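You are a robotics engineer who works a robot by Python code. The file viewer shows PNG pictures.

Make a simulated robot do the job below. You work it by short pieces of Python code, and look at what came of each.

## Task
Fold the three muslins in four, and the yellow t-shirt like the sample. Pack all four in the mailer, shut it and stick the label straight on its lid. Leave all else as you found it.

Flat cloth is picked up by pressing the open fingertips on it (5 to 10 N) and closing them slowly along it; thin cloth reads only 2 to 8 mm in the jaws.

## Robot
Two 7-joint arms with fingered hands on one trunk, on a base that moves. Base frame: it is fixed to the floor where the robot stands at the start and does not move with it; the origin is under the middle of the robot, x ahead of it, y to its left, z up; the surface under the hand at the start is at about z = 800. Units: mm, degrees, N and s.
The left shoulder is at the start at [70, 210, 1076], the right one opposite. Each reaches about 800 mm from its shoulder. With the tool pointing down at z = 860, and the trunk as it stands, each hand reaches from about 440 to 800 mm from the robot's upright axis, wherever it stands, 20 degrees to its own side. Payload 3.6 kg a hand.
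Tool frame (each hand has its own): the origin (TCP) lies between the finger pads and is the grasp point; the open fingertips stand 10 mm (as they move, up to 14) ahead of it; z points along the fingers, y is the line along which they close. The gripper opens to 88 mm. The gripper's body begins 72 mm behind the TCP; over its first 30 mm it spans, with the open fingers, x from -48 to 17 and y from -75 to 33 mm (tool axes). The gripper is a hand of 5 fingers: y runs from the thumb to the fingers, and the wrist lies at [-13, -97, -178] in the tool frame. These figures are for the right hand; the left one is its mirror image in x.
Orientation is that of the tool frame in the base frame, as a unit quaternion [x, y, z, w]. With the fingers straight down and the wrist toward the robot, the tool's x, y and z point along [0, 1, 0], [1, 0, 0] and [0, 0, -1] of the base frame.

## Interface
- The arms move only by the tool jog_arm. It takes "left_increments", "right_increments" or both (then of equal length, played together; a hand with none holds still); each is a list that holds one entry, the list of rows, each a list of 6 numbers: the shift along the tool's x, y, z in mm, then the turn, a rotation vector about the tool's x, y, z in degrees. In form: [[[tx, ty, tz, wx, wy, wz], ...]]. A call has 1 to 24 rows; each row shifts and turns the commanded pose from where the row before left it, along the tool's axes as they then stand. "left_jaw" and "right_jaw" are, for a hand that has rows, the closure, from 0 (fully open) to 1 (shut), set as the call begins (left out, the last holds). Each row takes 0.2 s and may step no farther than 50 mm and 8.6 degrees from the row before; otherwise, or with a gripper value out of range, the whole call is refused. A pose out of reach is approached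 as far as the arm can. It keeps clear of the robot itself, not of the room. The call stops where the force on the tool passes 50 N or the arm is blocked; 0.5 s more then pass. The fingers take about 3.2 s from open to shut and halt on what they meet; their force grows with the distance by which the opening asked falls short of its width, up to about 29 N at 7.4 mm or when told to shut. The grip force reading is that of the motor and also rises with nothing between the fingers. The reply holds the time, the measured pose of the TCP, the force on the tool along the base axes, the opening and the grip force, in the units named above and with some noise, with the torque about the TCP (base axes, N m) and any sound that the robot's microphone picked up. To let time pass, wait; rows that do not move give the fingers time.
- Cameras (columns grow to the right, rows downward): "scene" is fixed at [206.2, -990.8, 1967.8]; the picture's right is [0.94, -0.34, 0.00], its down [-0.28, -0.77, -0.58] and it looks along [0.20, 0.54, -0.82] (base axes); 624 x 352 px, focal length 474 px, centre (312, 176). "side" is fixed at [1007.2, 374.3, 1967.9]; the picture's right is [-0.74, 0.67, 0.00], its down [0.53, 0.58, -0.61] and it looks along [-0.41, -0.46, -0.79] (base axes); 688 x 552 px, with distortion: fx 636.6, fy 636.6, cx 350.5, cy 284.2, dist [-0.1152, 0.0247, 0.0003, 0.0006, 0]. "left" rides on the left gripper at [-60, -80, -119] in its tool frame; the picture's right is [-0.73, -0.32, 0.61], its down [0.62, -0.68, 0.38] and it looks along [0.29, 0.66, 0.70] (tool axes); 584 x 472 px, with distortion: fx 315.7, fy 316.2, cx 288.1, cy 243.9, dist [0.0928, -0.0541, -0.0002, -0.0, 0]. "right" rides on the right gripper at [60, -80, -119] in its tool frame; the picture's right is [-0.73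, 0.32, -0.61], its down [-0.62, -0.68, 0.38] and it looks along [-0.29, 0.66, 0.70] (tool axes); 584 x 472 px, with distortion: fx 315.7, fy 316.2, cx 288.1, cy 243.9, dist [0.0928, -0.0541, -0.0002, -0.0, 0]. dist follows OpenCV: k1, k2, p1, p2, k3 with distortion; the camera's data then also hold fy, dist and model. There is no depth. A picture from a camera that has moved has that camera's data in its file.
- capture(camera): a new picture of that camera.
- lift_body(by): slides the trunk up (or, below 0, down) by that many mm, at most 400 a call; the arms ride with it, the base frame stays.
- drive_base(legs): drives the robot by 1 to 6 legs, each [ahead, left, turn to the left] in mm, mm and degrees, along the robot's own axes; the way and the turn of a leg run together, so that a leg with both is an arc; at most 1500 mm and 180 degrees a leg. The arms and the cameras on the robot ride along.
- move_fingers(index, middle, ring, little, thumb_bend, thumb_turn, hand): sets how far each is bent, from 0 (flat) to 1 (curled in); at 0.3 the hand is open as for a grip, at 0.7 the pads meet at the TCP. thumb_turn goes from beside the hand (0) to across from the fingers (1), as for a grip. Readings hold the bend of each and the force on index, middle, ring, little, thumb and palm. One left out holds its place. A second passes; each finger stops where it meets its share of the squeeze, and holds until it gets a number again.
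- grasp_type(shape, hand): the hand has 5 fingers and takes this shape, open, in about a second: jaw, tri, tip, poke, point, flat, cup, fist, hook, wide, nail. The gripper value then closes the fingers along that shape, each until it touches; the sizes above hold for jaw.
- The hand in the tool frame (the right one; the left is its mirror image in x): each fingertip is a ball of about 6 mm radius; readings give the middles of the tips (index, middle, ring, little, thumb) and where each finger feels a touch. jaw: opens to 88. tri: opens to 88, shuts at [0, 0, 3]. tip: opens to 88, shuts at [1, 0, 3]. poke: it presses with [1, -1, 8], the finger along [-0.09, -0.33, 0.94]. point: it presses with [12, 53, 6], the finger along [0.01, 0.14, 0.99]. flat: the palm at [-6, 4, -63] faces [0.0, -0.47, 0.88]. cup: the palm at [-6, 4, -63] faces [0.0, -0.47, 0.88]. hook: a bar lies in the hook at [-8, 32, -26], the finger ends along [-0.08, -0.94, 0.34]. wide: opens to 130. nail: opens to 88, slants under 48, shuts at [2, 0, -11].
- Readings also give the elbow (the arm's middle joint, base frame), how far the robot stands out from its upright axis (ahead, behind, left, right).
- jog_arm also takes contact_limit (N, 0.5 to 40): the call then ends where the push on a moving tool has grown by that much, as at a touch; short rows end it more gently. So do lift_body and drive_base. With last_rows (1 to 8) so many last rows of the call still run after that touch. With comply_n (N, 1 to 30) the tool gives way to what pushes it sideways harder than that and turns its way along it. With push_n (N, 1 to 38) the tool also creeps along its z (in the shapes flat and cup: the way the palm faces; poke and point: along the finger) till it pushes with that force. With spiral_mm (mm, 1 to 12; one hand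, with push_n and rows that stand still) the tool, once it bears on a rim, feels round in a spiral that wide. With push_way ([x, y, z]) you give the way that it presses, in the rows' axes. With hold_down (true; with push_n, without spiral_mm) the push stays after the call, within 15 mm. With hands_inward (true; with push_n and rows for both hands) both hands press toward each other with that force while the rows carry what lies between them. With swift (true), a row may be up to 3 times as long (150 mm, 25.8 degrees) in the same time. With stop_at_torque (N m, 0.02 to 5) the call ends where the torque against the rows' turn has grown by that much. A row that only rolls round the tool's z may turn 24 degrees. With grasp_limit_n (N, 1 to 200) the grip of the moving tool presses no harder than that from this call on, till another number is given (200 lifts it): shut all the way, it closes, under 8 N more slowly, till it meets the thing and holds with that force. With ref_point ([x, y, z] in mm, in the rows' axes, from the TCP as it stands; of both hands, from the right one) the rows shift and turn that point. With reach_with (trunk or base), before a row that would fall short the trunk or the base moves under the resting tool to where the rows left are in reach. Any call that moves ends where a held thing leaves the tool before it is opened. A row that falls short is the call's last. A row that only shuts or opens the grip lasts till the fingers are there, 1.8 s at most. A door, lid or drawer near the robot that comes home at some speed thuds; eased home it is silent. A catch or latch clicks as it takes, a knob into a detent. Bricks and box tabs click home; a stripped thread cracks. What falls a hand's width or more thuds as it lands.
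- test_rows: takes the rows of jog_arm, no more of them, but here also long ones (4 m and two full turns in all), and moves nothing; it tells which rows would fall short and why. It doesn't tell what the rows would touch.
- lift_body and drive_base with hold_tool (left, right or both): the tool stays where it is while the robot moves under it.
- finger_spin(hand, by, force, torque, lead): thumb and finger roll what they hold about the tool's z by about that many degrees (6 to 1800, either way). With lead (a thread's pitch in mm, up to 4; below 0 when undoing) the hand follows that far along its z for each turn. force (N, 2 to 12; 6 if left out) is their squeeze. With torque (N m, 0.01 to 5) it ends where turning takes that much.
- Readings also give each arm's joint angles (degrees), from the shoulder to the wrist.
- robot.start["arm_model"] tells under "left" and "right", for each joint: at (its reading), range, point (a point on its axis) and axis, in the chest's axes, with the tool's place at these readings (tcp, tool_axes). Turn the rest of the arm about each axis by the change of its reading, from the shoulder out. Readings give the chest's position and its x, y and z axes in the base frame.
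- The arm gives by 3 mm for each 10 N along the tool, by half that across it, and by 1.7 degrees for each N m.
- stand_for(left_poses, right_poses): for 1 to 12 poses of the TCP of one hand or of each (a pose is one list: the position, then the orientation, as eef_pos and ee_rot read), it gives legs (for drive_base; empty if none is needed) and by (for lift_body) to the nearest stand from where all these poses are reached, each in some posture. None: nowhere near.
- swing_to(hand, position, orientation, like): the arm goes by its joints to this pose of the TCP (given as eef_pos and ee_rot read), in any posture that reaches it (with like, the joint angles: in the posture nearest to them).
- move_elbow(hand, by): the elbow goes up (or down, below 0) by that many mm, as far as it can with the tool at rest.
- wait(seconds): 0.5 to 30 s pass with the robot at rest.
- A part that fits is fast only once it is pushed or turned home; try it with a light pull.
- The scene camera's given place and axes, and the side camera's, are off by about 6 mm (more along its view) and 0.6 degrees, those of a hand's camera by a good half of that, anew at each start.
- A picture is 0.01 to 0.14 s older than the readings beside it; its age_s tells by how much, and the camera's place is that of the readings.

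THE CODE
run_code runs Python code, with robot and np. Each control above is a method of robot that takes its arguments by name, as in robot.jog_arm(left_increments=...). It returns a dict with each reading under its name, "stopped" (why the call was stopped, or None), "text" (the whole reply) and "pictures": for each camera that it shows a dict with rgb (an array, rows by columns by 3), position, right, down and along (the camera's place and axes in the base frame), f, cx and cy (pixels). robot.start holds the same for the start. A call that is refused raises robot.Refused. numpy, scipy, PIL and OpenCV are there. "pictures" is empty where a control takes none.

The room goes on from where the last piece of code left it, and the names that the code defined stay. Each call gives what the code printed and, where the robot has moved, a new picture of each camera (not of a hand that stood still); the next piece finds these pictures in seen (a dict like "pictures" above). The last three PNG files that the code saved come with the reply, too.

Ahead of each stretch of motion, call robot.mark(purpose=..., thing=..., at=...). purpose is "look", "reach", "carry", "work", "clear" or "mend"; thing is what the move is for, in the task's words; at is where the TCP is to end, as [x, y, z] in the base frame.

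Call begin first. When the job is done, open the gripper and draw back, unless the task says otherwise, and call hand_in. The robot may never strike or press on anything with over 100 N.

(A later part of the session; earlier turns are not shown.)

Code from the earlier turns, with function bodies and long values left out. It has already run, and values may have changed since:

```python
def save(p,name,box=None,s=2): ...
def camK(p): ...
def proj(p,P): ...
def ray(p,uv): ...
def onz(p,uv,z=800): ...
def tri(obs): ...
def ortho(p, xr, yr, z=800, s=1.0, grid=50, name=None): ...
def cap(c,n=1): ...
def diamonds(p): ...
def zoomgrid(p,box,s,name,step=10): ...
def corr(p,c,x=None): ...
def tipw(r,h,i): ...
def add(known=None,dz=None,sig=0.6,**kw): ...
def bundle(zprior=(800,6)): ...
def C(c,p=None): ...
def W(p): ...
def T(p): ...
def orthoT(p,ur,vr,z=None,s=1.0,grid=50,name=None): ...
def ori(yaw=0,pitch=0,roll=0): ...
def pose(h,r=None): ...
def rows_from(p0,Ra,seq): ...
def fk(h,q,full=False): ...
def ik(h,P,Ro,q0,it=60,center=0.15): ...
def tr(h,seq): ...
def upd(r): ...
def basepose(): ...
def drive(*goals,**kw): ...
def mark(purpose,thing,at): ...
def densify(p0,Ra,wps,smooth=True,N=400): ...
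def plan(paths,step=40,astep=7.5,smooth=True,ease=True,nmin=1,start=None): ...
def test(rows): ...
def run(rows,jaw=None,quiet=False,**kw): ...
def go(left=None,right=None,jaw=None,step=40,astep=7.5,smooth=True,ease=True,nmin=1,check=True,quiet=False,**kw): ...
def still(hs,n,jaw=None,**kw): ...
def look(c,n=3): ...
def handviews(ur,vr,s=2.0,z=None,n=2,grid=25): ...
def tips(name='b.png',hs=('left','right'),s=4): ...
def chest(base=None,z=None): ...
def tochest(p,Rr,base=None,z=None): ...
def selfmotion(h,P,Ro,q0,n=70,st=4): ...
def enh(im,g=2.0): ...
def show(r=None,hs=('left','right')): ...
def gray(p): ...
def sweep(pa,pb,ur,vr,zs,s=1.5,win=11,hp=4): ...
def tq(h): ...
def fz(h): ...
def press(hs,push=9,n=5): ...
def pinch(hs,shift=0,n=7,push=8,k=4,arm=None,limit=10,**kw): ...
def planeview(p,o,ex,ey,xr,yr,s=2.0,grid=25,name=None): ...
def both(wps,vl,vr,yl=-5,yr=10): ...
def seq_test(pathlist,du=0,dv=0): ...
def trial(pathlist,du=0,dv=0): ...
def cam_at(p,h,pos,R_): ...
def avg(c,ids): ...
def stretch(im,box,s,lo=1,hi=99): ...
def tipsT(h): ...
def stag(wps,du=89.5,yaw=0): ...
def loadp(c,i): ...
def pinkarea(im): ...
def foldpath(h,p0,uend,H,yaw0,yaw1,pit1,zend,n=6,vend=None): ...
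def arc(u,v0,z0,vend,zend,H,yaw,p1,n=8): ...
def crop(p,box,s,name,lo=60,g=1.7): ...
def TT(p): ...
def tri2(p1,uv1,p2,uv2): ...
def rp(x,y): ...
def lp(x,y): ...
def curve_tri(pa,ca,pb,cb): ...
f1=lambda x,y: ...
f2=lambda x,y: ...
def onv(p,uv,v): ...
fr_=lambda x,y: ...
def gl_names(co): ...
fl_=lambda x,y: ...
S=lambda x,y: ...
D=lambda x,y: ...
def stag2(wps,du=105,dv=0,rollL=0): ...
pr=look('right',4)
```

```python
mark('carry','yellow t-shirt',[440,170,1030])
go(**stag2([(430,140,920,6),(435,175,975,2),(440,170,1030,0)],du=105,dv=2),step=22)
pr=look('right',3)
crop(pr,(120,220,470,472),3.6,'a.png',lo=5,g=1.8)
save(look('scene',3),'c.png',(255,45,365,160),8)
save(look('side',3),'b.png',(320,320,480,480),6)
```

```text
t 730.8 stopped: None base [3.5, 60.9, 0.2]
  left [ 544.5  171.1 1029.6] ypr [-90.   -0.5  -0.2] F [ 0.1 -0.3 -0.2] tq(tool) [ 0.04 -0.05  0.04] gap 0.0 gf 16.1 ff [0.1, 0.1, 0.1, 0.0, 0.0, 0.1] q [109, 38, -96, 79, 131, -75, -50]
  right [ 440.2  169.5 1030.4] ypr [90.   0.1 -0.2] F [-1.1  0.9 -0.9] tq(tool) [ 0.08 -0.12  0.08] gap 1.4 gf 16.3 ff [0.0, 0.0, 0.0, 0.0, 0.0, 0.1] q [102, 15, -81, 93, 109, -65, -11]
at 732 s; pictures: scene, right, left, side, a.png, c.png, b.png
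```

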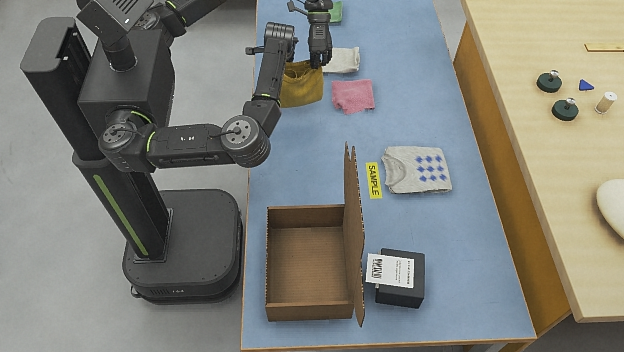

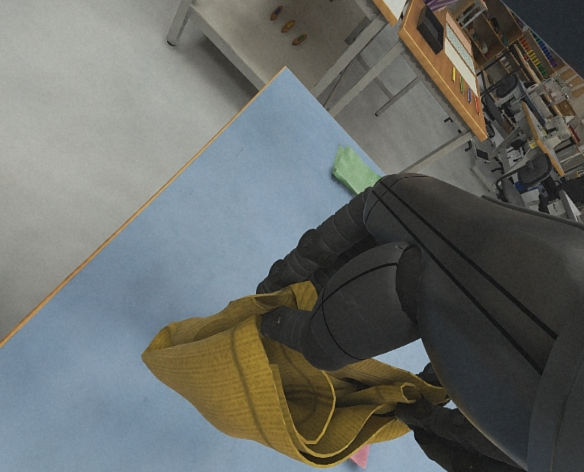

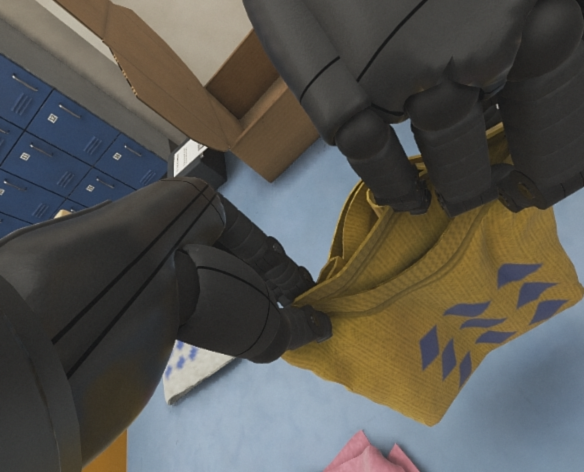

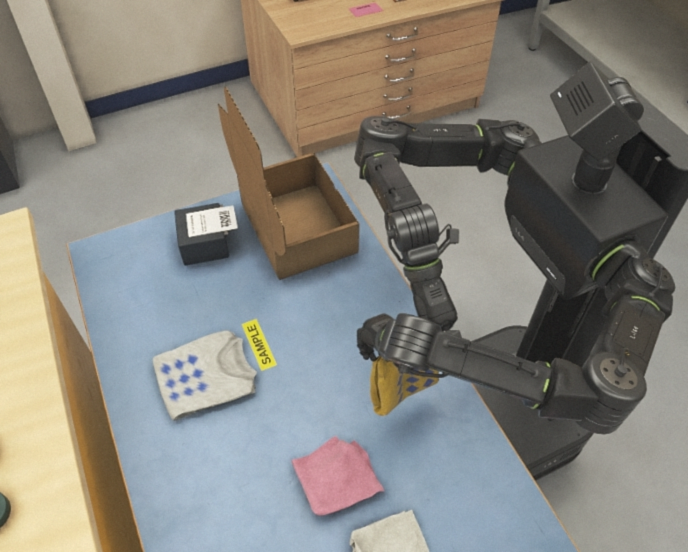

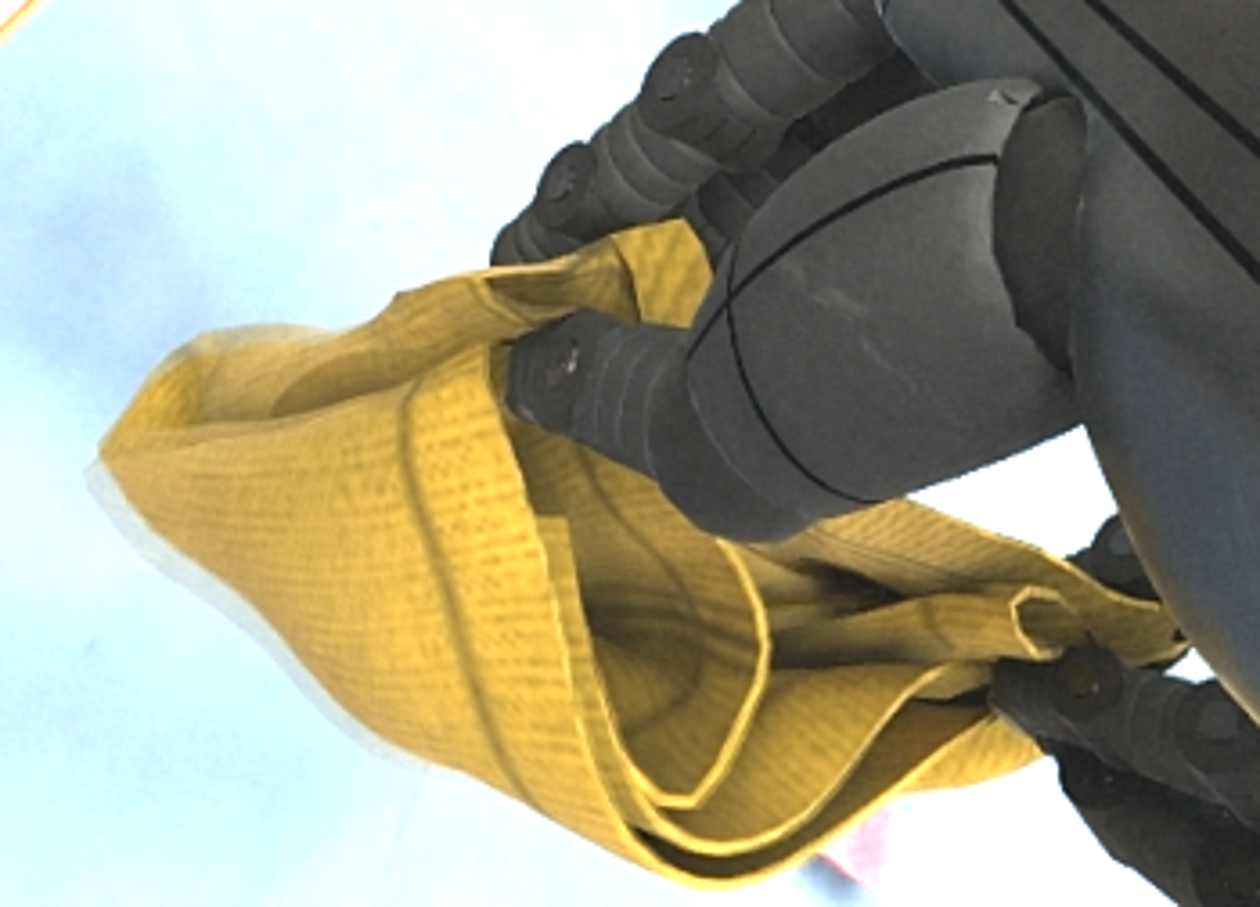

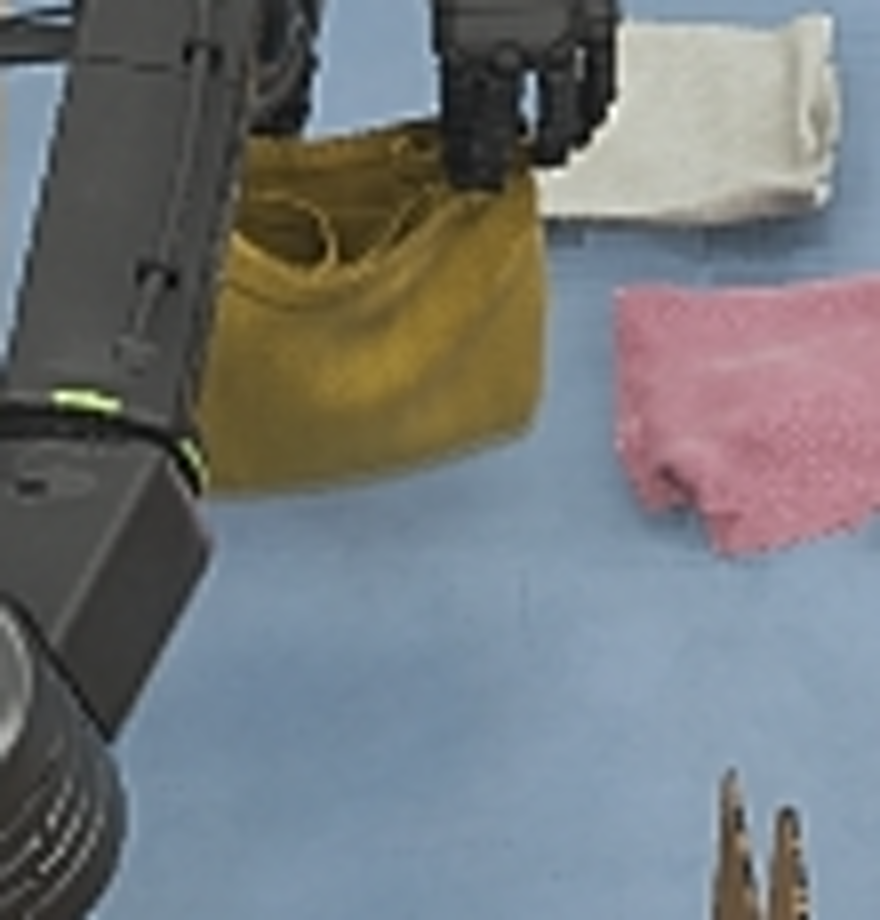

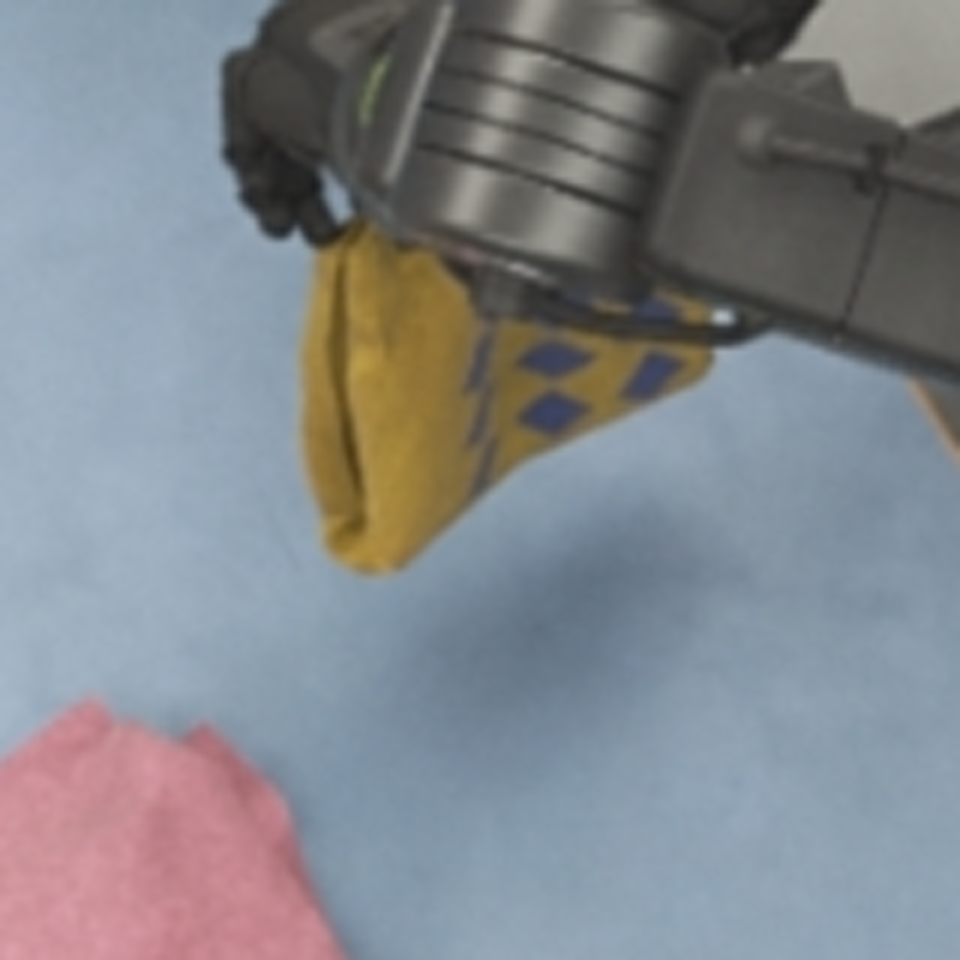

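```python
pl=look('left',1); pd=look('side',1)
print(tri2(pd,(381.7,415),pl,(430,424)))
mark('carry','yellow t-shirt',[432,-275,1115])
go(**stag2([(430,128,1115,0,10)],du=105,dv=2),step=30,quiet=True)
drive((0,-345,0))
```

```text
(array([560.5, 211.7, 877.1]), 10.1)
t 736.2 stopped: None base [-1.9, -343.8, -0.2]
  left [ 530.9 -274.2 1115.2] ypr [-90.3   0.1  10.1] F [-0.8 -0.2  0.9] tq(tool) [ 0.09  0.05 -0.02] gap 0.0 gf 16.1 ff [0.0, 0.0, 0.0, 0.0, 0.0, 0.0] q [118, 35, -93, 82, 129, -72, -44]
  right [ 426.2 -276.3 1115. ] ypr [89.7 -0.1  0.2] F [-0.9  0.6 -1.1] tq(tool) [ 0.   -0.12  0.05] gap 1.4 gf 16.1 ff [0.1, 0.0, 0.0, 0.0, 0.0, 0.1] q [113, 20, -79, 91, 121, -71, -14]
at 736 s; pictures: scene, right, left, side
```

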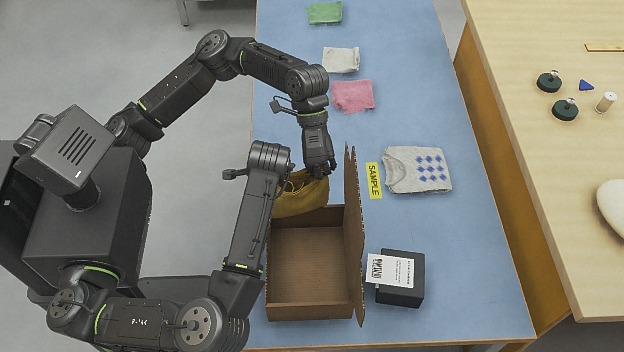

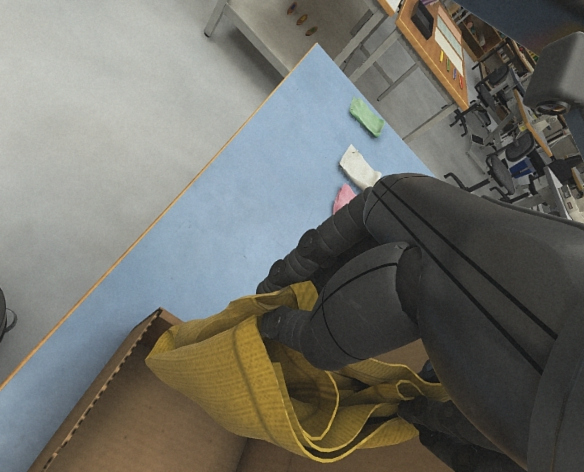

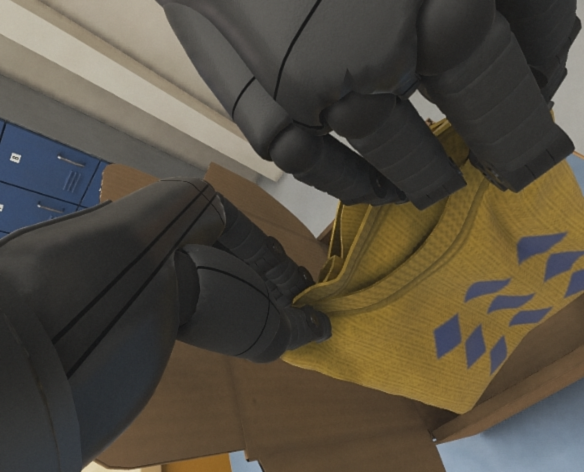

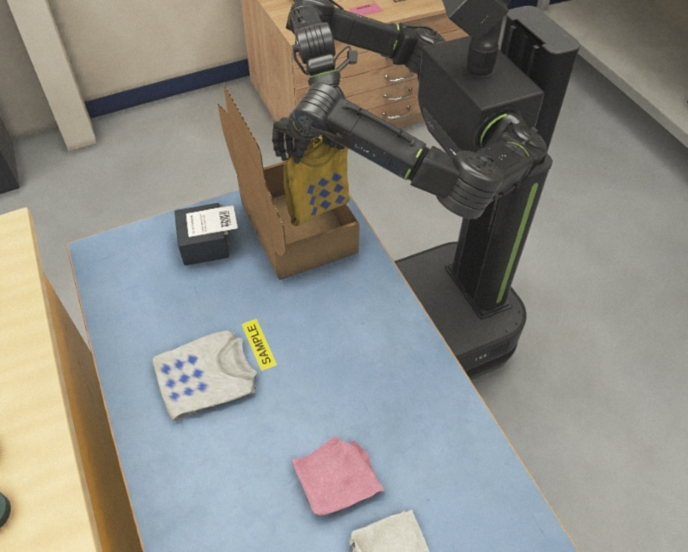

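```python
robot.wait(seconds=1.0)
pr=look('right',2); pl=look('left',2); pd=look('side',3); ps=look('scene',3)
crop(pd,(265,120,375,250),8,'a.png',lo=10,g=1.6)
crop(pl,(330,200,584,472),4,'b.png',lo=10,g=1.6)
crop(pr,(40,270,330,472),4,'c.png',lo=10,g=1.6)
P=stag2([(442,-290,1040,0,10),(442,-300,985,-3,10),(442,-345,930,-8,10),(442,-400,878,-14,10),(442,-432,848,-18,10)],du=105,dv=2)
trial([P])
```

```text
every row is in reach
left fingertips at the last pose, as now bent (base frame): [[385.0, -578.0, 844.0], [397.0, -582.0, 846.0], [414.0, -579.0, 852.0], [424.0, -581.0, 863.0], [393.0, -567.0, 842.0]]
right fingertips at the last pose, as now bent (base frame): [[283.0, -541.0, 843.0], [301.0, -543.0, 843.0], [312.0, -553.0, 848.0], [326.0, -553.0, 857.0], [289.0, -554.0, 849.0]]
at 739 s; pictures: scene, side, a.png, b.png, c.png
```

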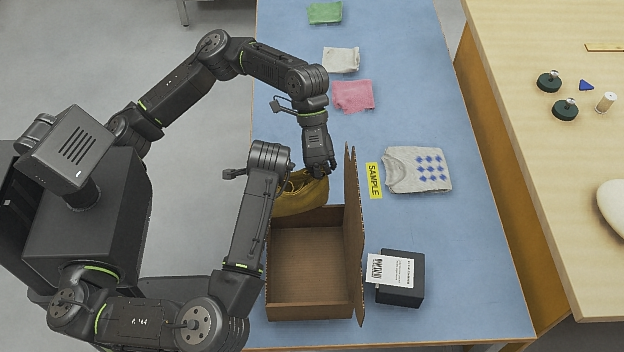

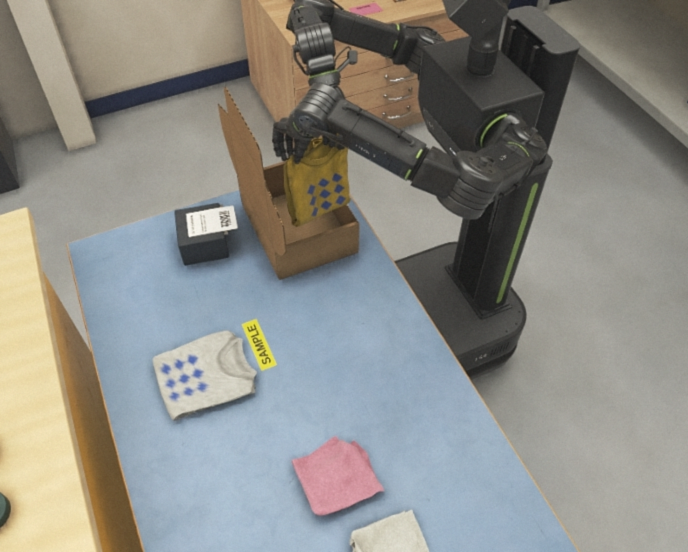

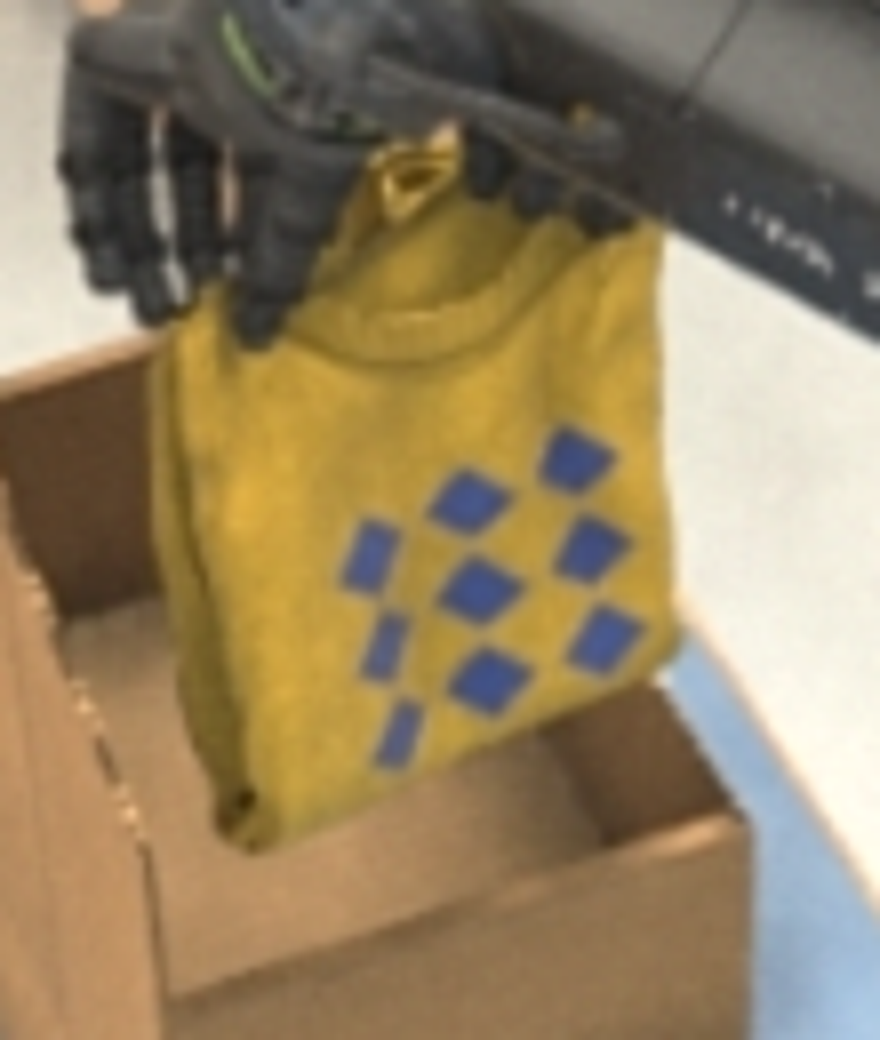

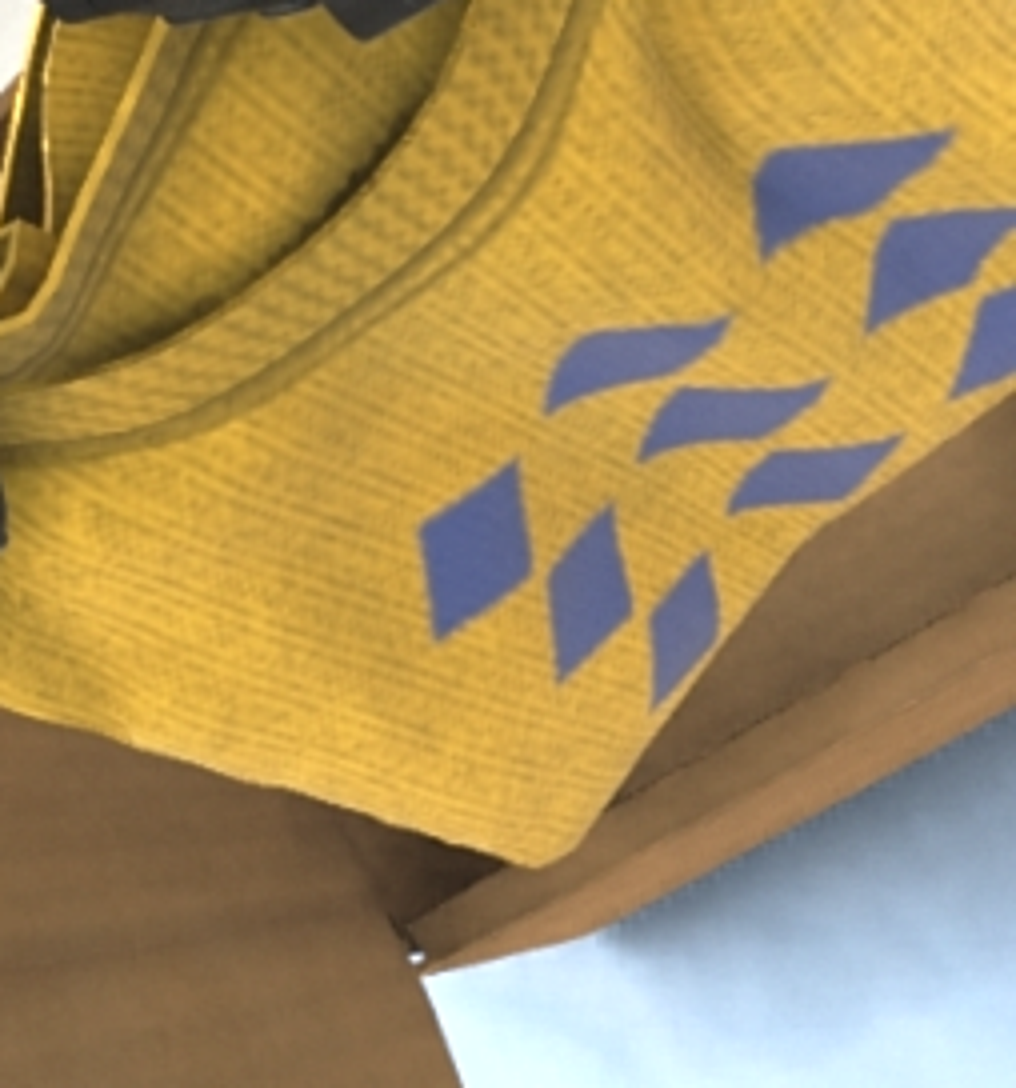

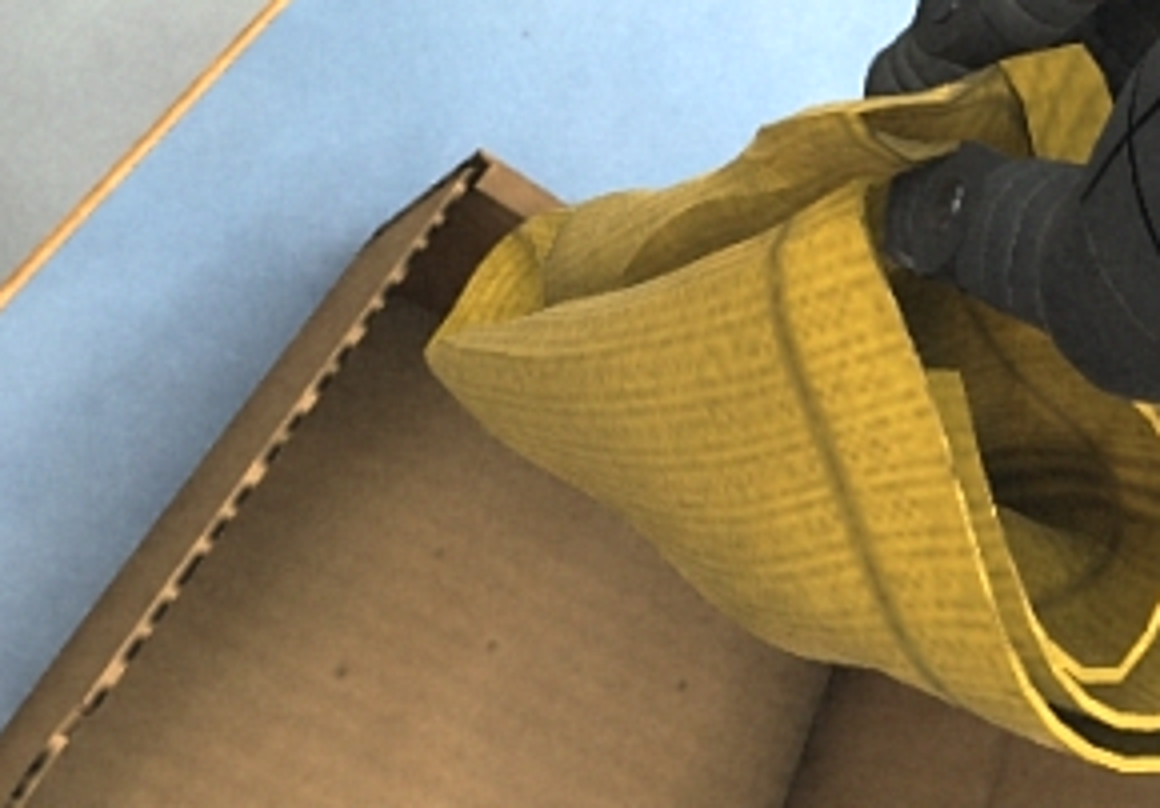

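```python
Dd=lambda x,y:(265+x/8-0.44,120+y/8-0.44); Ll=lambda x,y:(330+x/4-0.38,200+y/4-0.38); Rr=lambda x,y:(40+x/4-0.38,270+y/4-0.38)
print('far bottom',tri2(pd,Dd(275,845),pl,Ll(545,865)))
print('near bottom',tri2(pd,Dd(675,655),pr,Rr(480,270)),tri2(pd,Dd(675,655),pr,Rr(430,345)))
print('rim FL by right',TT(onz(pr,Rr(482,152),908)) , tri2(pd,Dd(748,822),pr,Rr(482,152)))
print('rim BL by left',TT(onz(pl,Ll(425,975),908)))
print('rim front pt',TT(onz(pr,Rr(20,790),908)))
```

```text
far bottom (array([ 548.4, -226.4,  964.1]), 3.6)
near bottom (array([ 415.7, -263.6,  948.3]), 0.9) (array([ 414.3, -275.8,  936.9]), 8.6)
rim FL by right [[ 407.1 -227.7  908. ]] (array([ 407.5, -228.7,  910. ]), 1.3)
rim BL by left [[ 603.9 -225.5  908. ]]
rim front pt [[ 406.3 -364.2  908. ]]
at 739 s; pictures: none, as the robot has not moved
```

```python
def pair(wps):
    # (u,v,z,pitch,du,dv,rollL)
    R=[];L=[]
    for u,v,z,p,du,dv,rl in wps:
        R.append(((u,v,z),ori(90,p,0))); L.append(((u+du,v+dv,z),ori(-90,-p,rl)))
    return {'left':L,'right':R}
mark('carry','yellow t-shirt',[442,-430,852])
P=pair([(441,-277,1070,0,102,-22,10),(442,-277,992,-2,102,-22,10),(442,-302,960,-5,104,-14,10),(442,-352,922,-9,105,-6,10),(442,-400,882,-14,105,0,10),(442,-428,852,-18,105,2,10)])
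go(**P,step=26)
```

```text
t 742.3 stopped: None base [-1.9, -343.8, -0.2]
  left [ 546.9 -426.2  851.6] ypr [-90.2  17.9  10. ] F [-1.3 -0.3  1. ] tq(tool) [ 0.16  0.16 -0.09] gap 0.0 gf 16.3 ff [0.0, 0.0, 0.0, 0.0, 0.1, 0.0] q [84, 23, -96, 83, 117, -30, -51]
  right [ 441.7 -428.6  852. ] ypr [ 89.9 -17.9  -0.1] F [-0.6  0.3  0. ] tq(tool) [ 0.02 -0.11 -0.01] gap 1.4 gf 15.8 ff [0.0, 0.0, 0.0, 0.0, 0.0, 0.0] q [95, 39, -101, 110, 98, -64, -22]
at 742 s; pictures: scene, right, left, side
```

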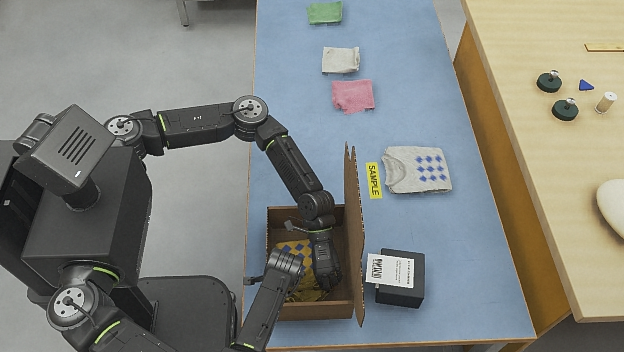

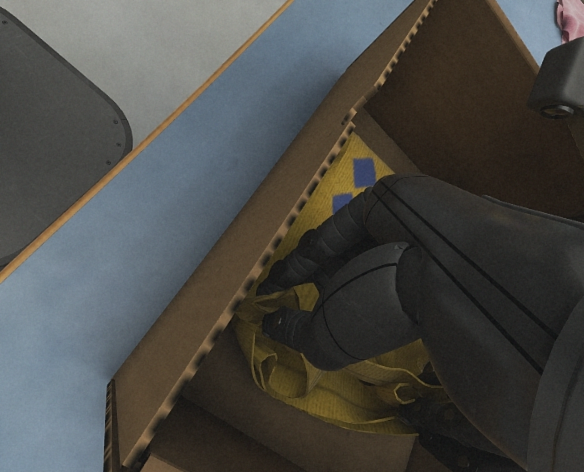

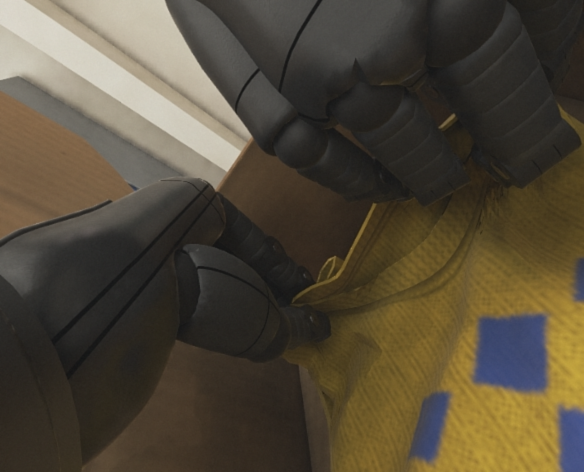

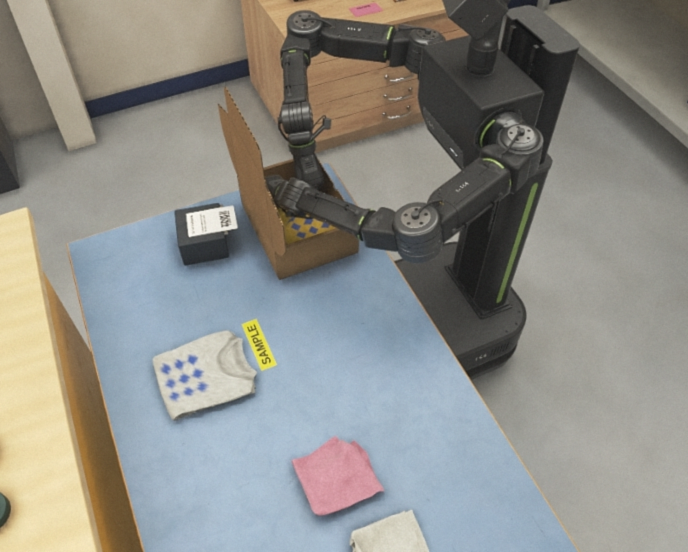

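```python
pr=look('right',4); ps=look('scene',4); pd=look('side',4)
crop(pr,(150,80,470,472),3,'a.png',lo=5,g=3.0)
crop(ps,(255,195,375,330),8,'b.png',lo=5,g=2.2)
crop(pd,(255,150,375,285),8,'c.png',lo=5,g=1.8)
```

```text
at 742 s; pictures: a.png, b.png, c.png
```

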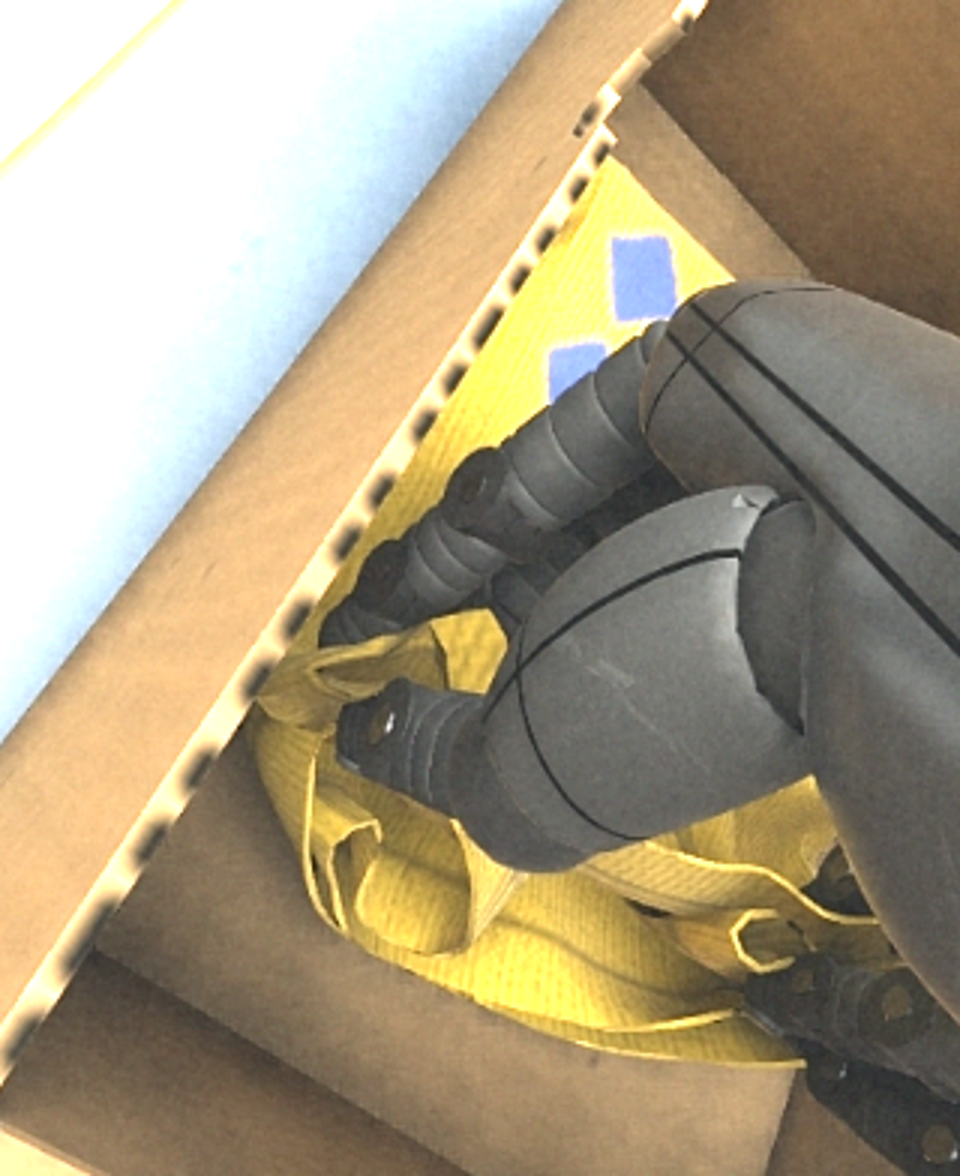

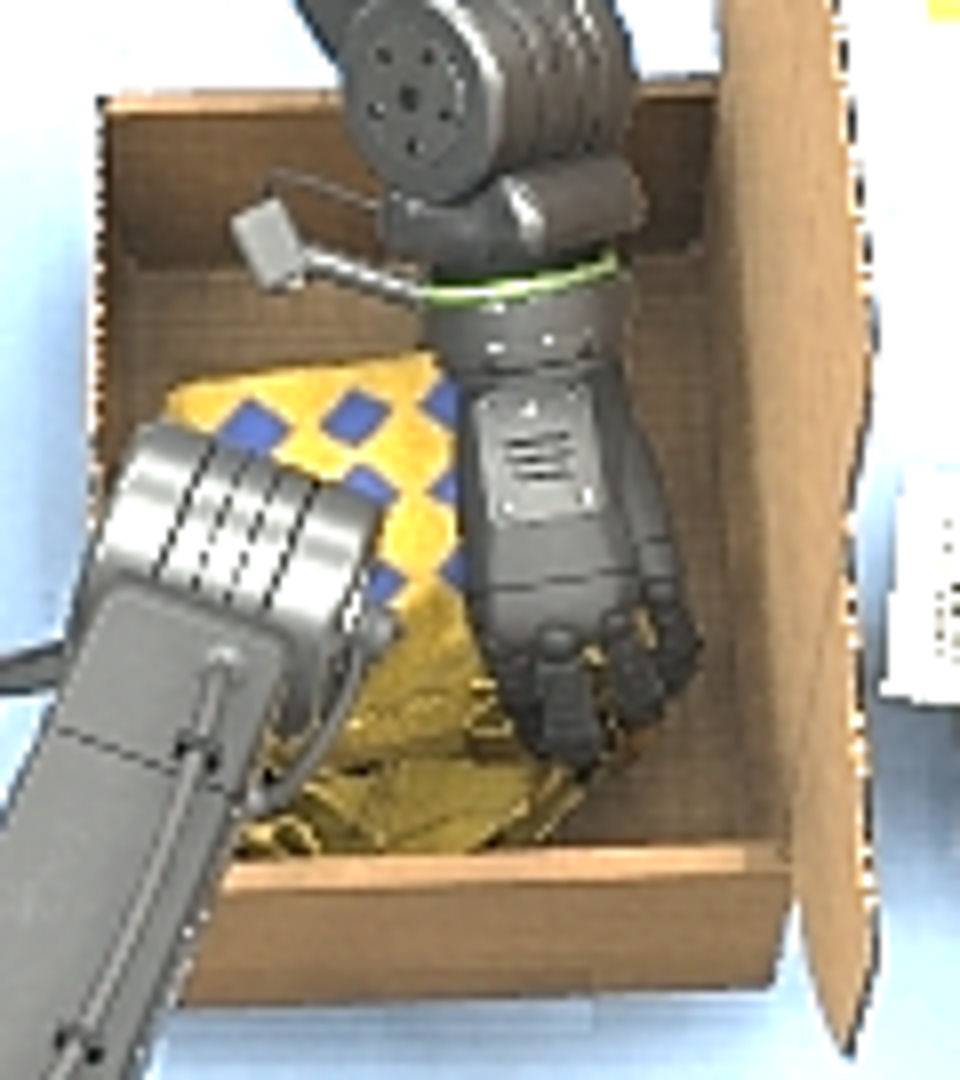

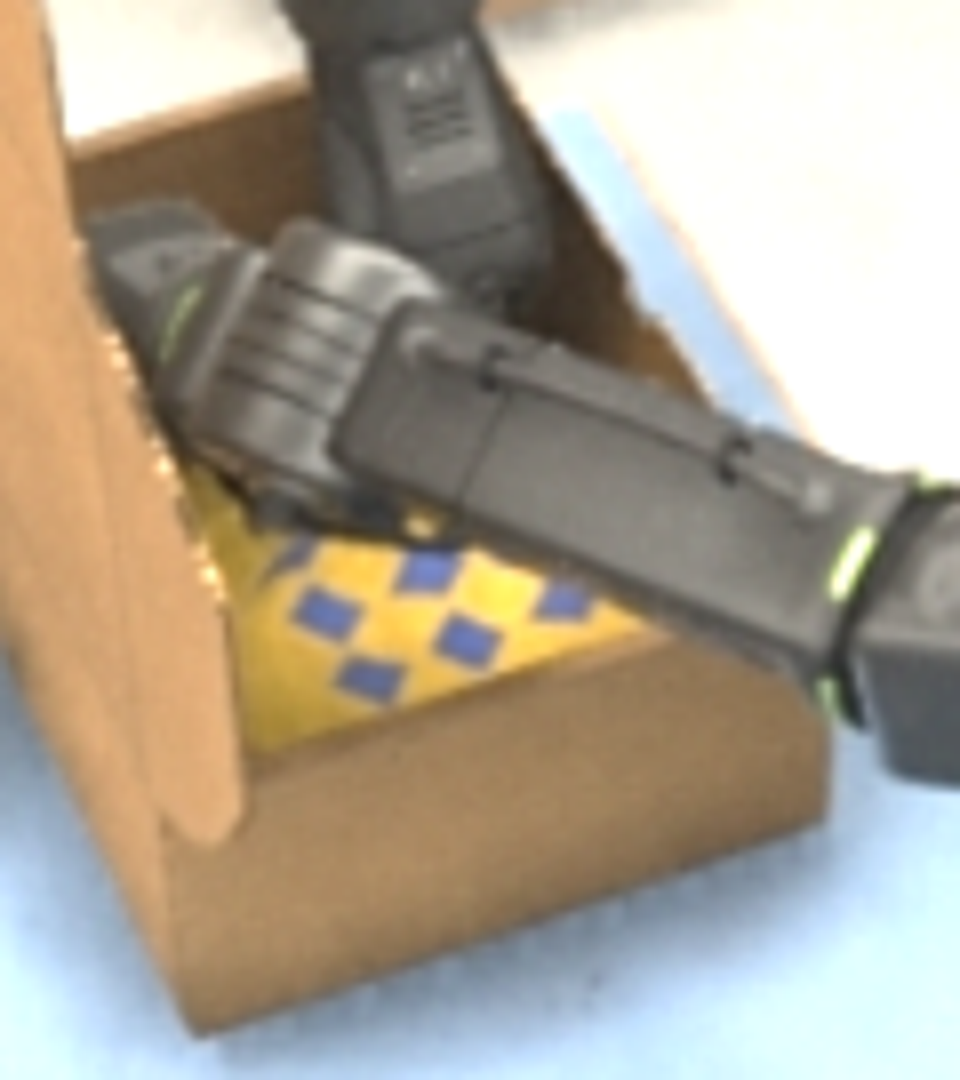

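```python
Sb=lambda x,y:(255+x/8-0.44,195+y/8-0.44); Ra=lambda x,y:(150+x/3-0.33,80+y/3-0.33)
print('fold top near',TT(onz(ps,Sb(170,385),830)),'mid',TT(onz(ps,Sb(430,352),830)))
print('fold by right',TT(onz(pr,Ra(625,165),828)),TT(onz(pr,Ra(735,280),828)))
print('hem',[TT(onz(pr,Ra(*q),808)).round(0).tolist() for q in [(340,935),(470,1000),(580,1040)]])
print('floor/right wall',[TT(onz(pr,Ra(*q),805)).round(0).tolist() for q in [(100,950),(300,1080),(450,1170)]])
print('floor/left wall',[TT(onz(pr,Ra(*q),805)).round(0).tolist() for q in [(645,85),(800,265)]])
print('floor/back wall',[TT(onz(pr,Ra(*q),805)).round(0).tolist() for q in [(800,1085),(775,1170)]])
print('diamonds',[tri2(ps,Sb(*a),pr,Ra(*b)) for a,b in [((252,425),(643,278))]])
```

```text
fold top near [[ 424.6 -296.3  830. ]] mid [[ 511.1 -287.4  830. ]]
fold by right [[ 437.5 -289.3  828. ]] [[ 478.1 -288.1  828. ]]
hem [[[480.0, -462.0, 808.0]], [[513.0, -459.0, 808.0]], [[542.0, -453.0, 808.0]]]
floor/right wall [[[442.0, -484.0, 805.0]], [[488.0, -486.0, 805.0]], [[527.0, -486.0, 805.0]]]
floor/left wall [[[438.0, -238.0, 805.0]], [[509.0, -239.0, 805.0]]]
floor/back wall [[[611.0, -433.0, 805.0]], [[611.0, -452.0, 805.0]]]
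diamonds [(array([ 452.4, -315.5,  835.4]), 1.8)]
at 742 s; pictures: none, as the robot has not moved
```

```python
mark('carry','yellow t-shirt',[442,-440,838])
go(right=[((441,-439,838),ori(90,-22))],left=[((547,-437,836),ori(-90,18,10))],step=8,quiet=True)
mark('clear','yellow t-shirt',[442,-420,960])
go(right=[((441,-444,840),ori(90,-23))],left=[((547,-440,837),ori(-90,18,10))],jaw=0.68,nmin=5,ease=False,quiet=True)
go(right=[((442,-444,875),ori(90,-21)),((445,-425,965),ori(90,-10))],left=[((547,-440,873),ori(-90,18,10)),((540,-425,965),ori(-90,10,8))],step=25)
pr=look('right',3); ps=look('scene',4); pl=look('left',3)
crop(pr,(100,80,470,472),2.6,'a.png',lo=5,g=2.6)
crop(ps,(255,195,375,330),8,'b.png',lo=5,g=2.2)
```

```text
t 747.1 stopped: None base [-1.9, -343.8, -0.2]
  left [ 539.4 -424.8  965.6] ypr [-90.   10.2   8.5] F [-0.8 -0.1  1.4] tq(tool) [ 0.18  0.09 -0.03] gap 28.0 gf 0.1 ff [0.0, 0.2, 0.2, 0.0, 0.0, 0.0] q [101, 21, -97, 84, 120, -43, -38]
  right [ 445.2 -424.9  965.2] ypr [ 90.  -10.2  -0.1] F [-0.6  0.2 -0.3] tq(tool) [ 0.03 -0.06  0.01] gap 30.1 gf 0.0 ff [0.0, 0.0, 0.0, 0.0, 0.0, 0.1] q [103, 43, -91, 108, 113, -70, -26]
at 747 s; pictures: scene, right, left, side, a.png, b.png
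```

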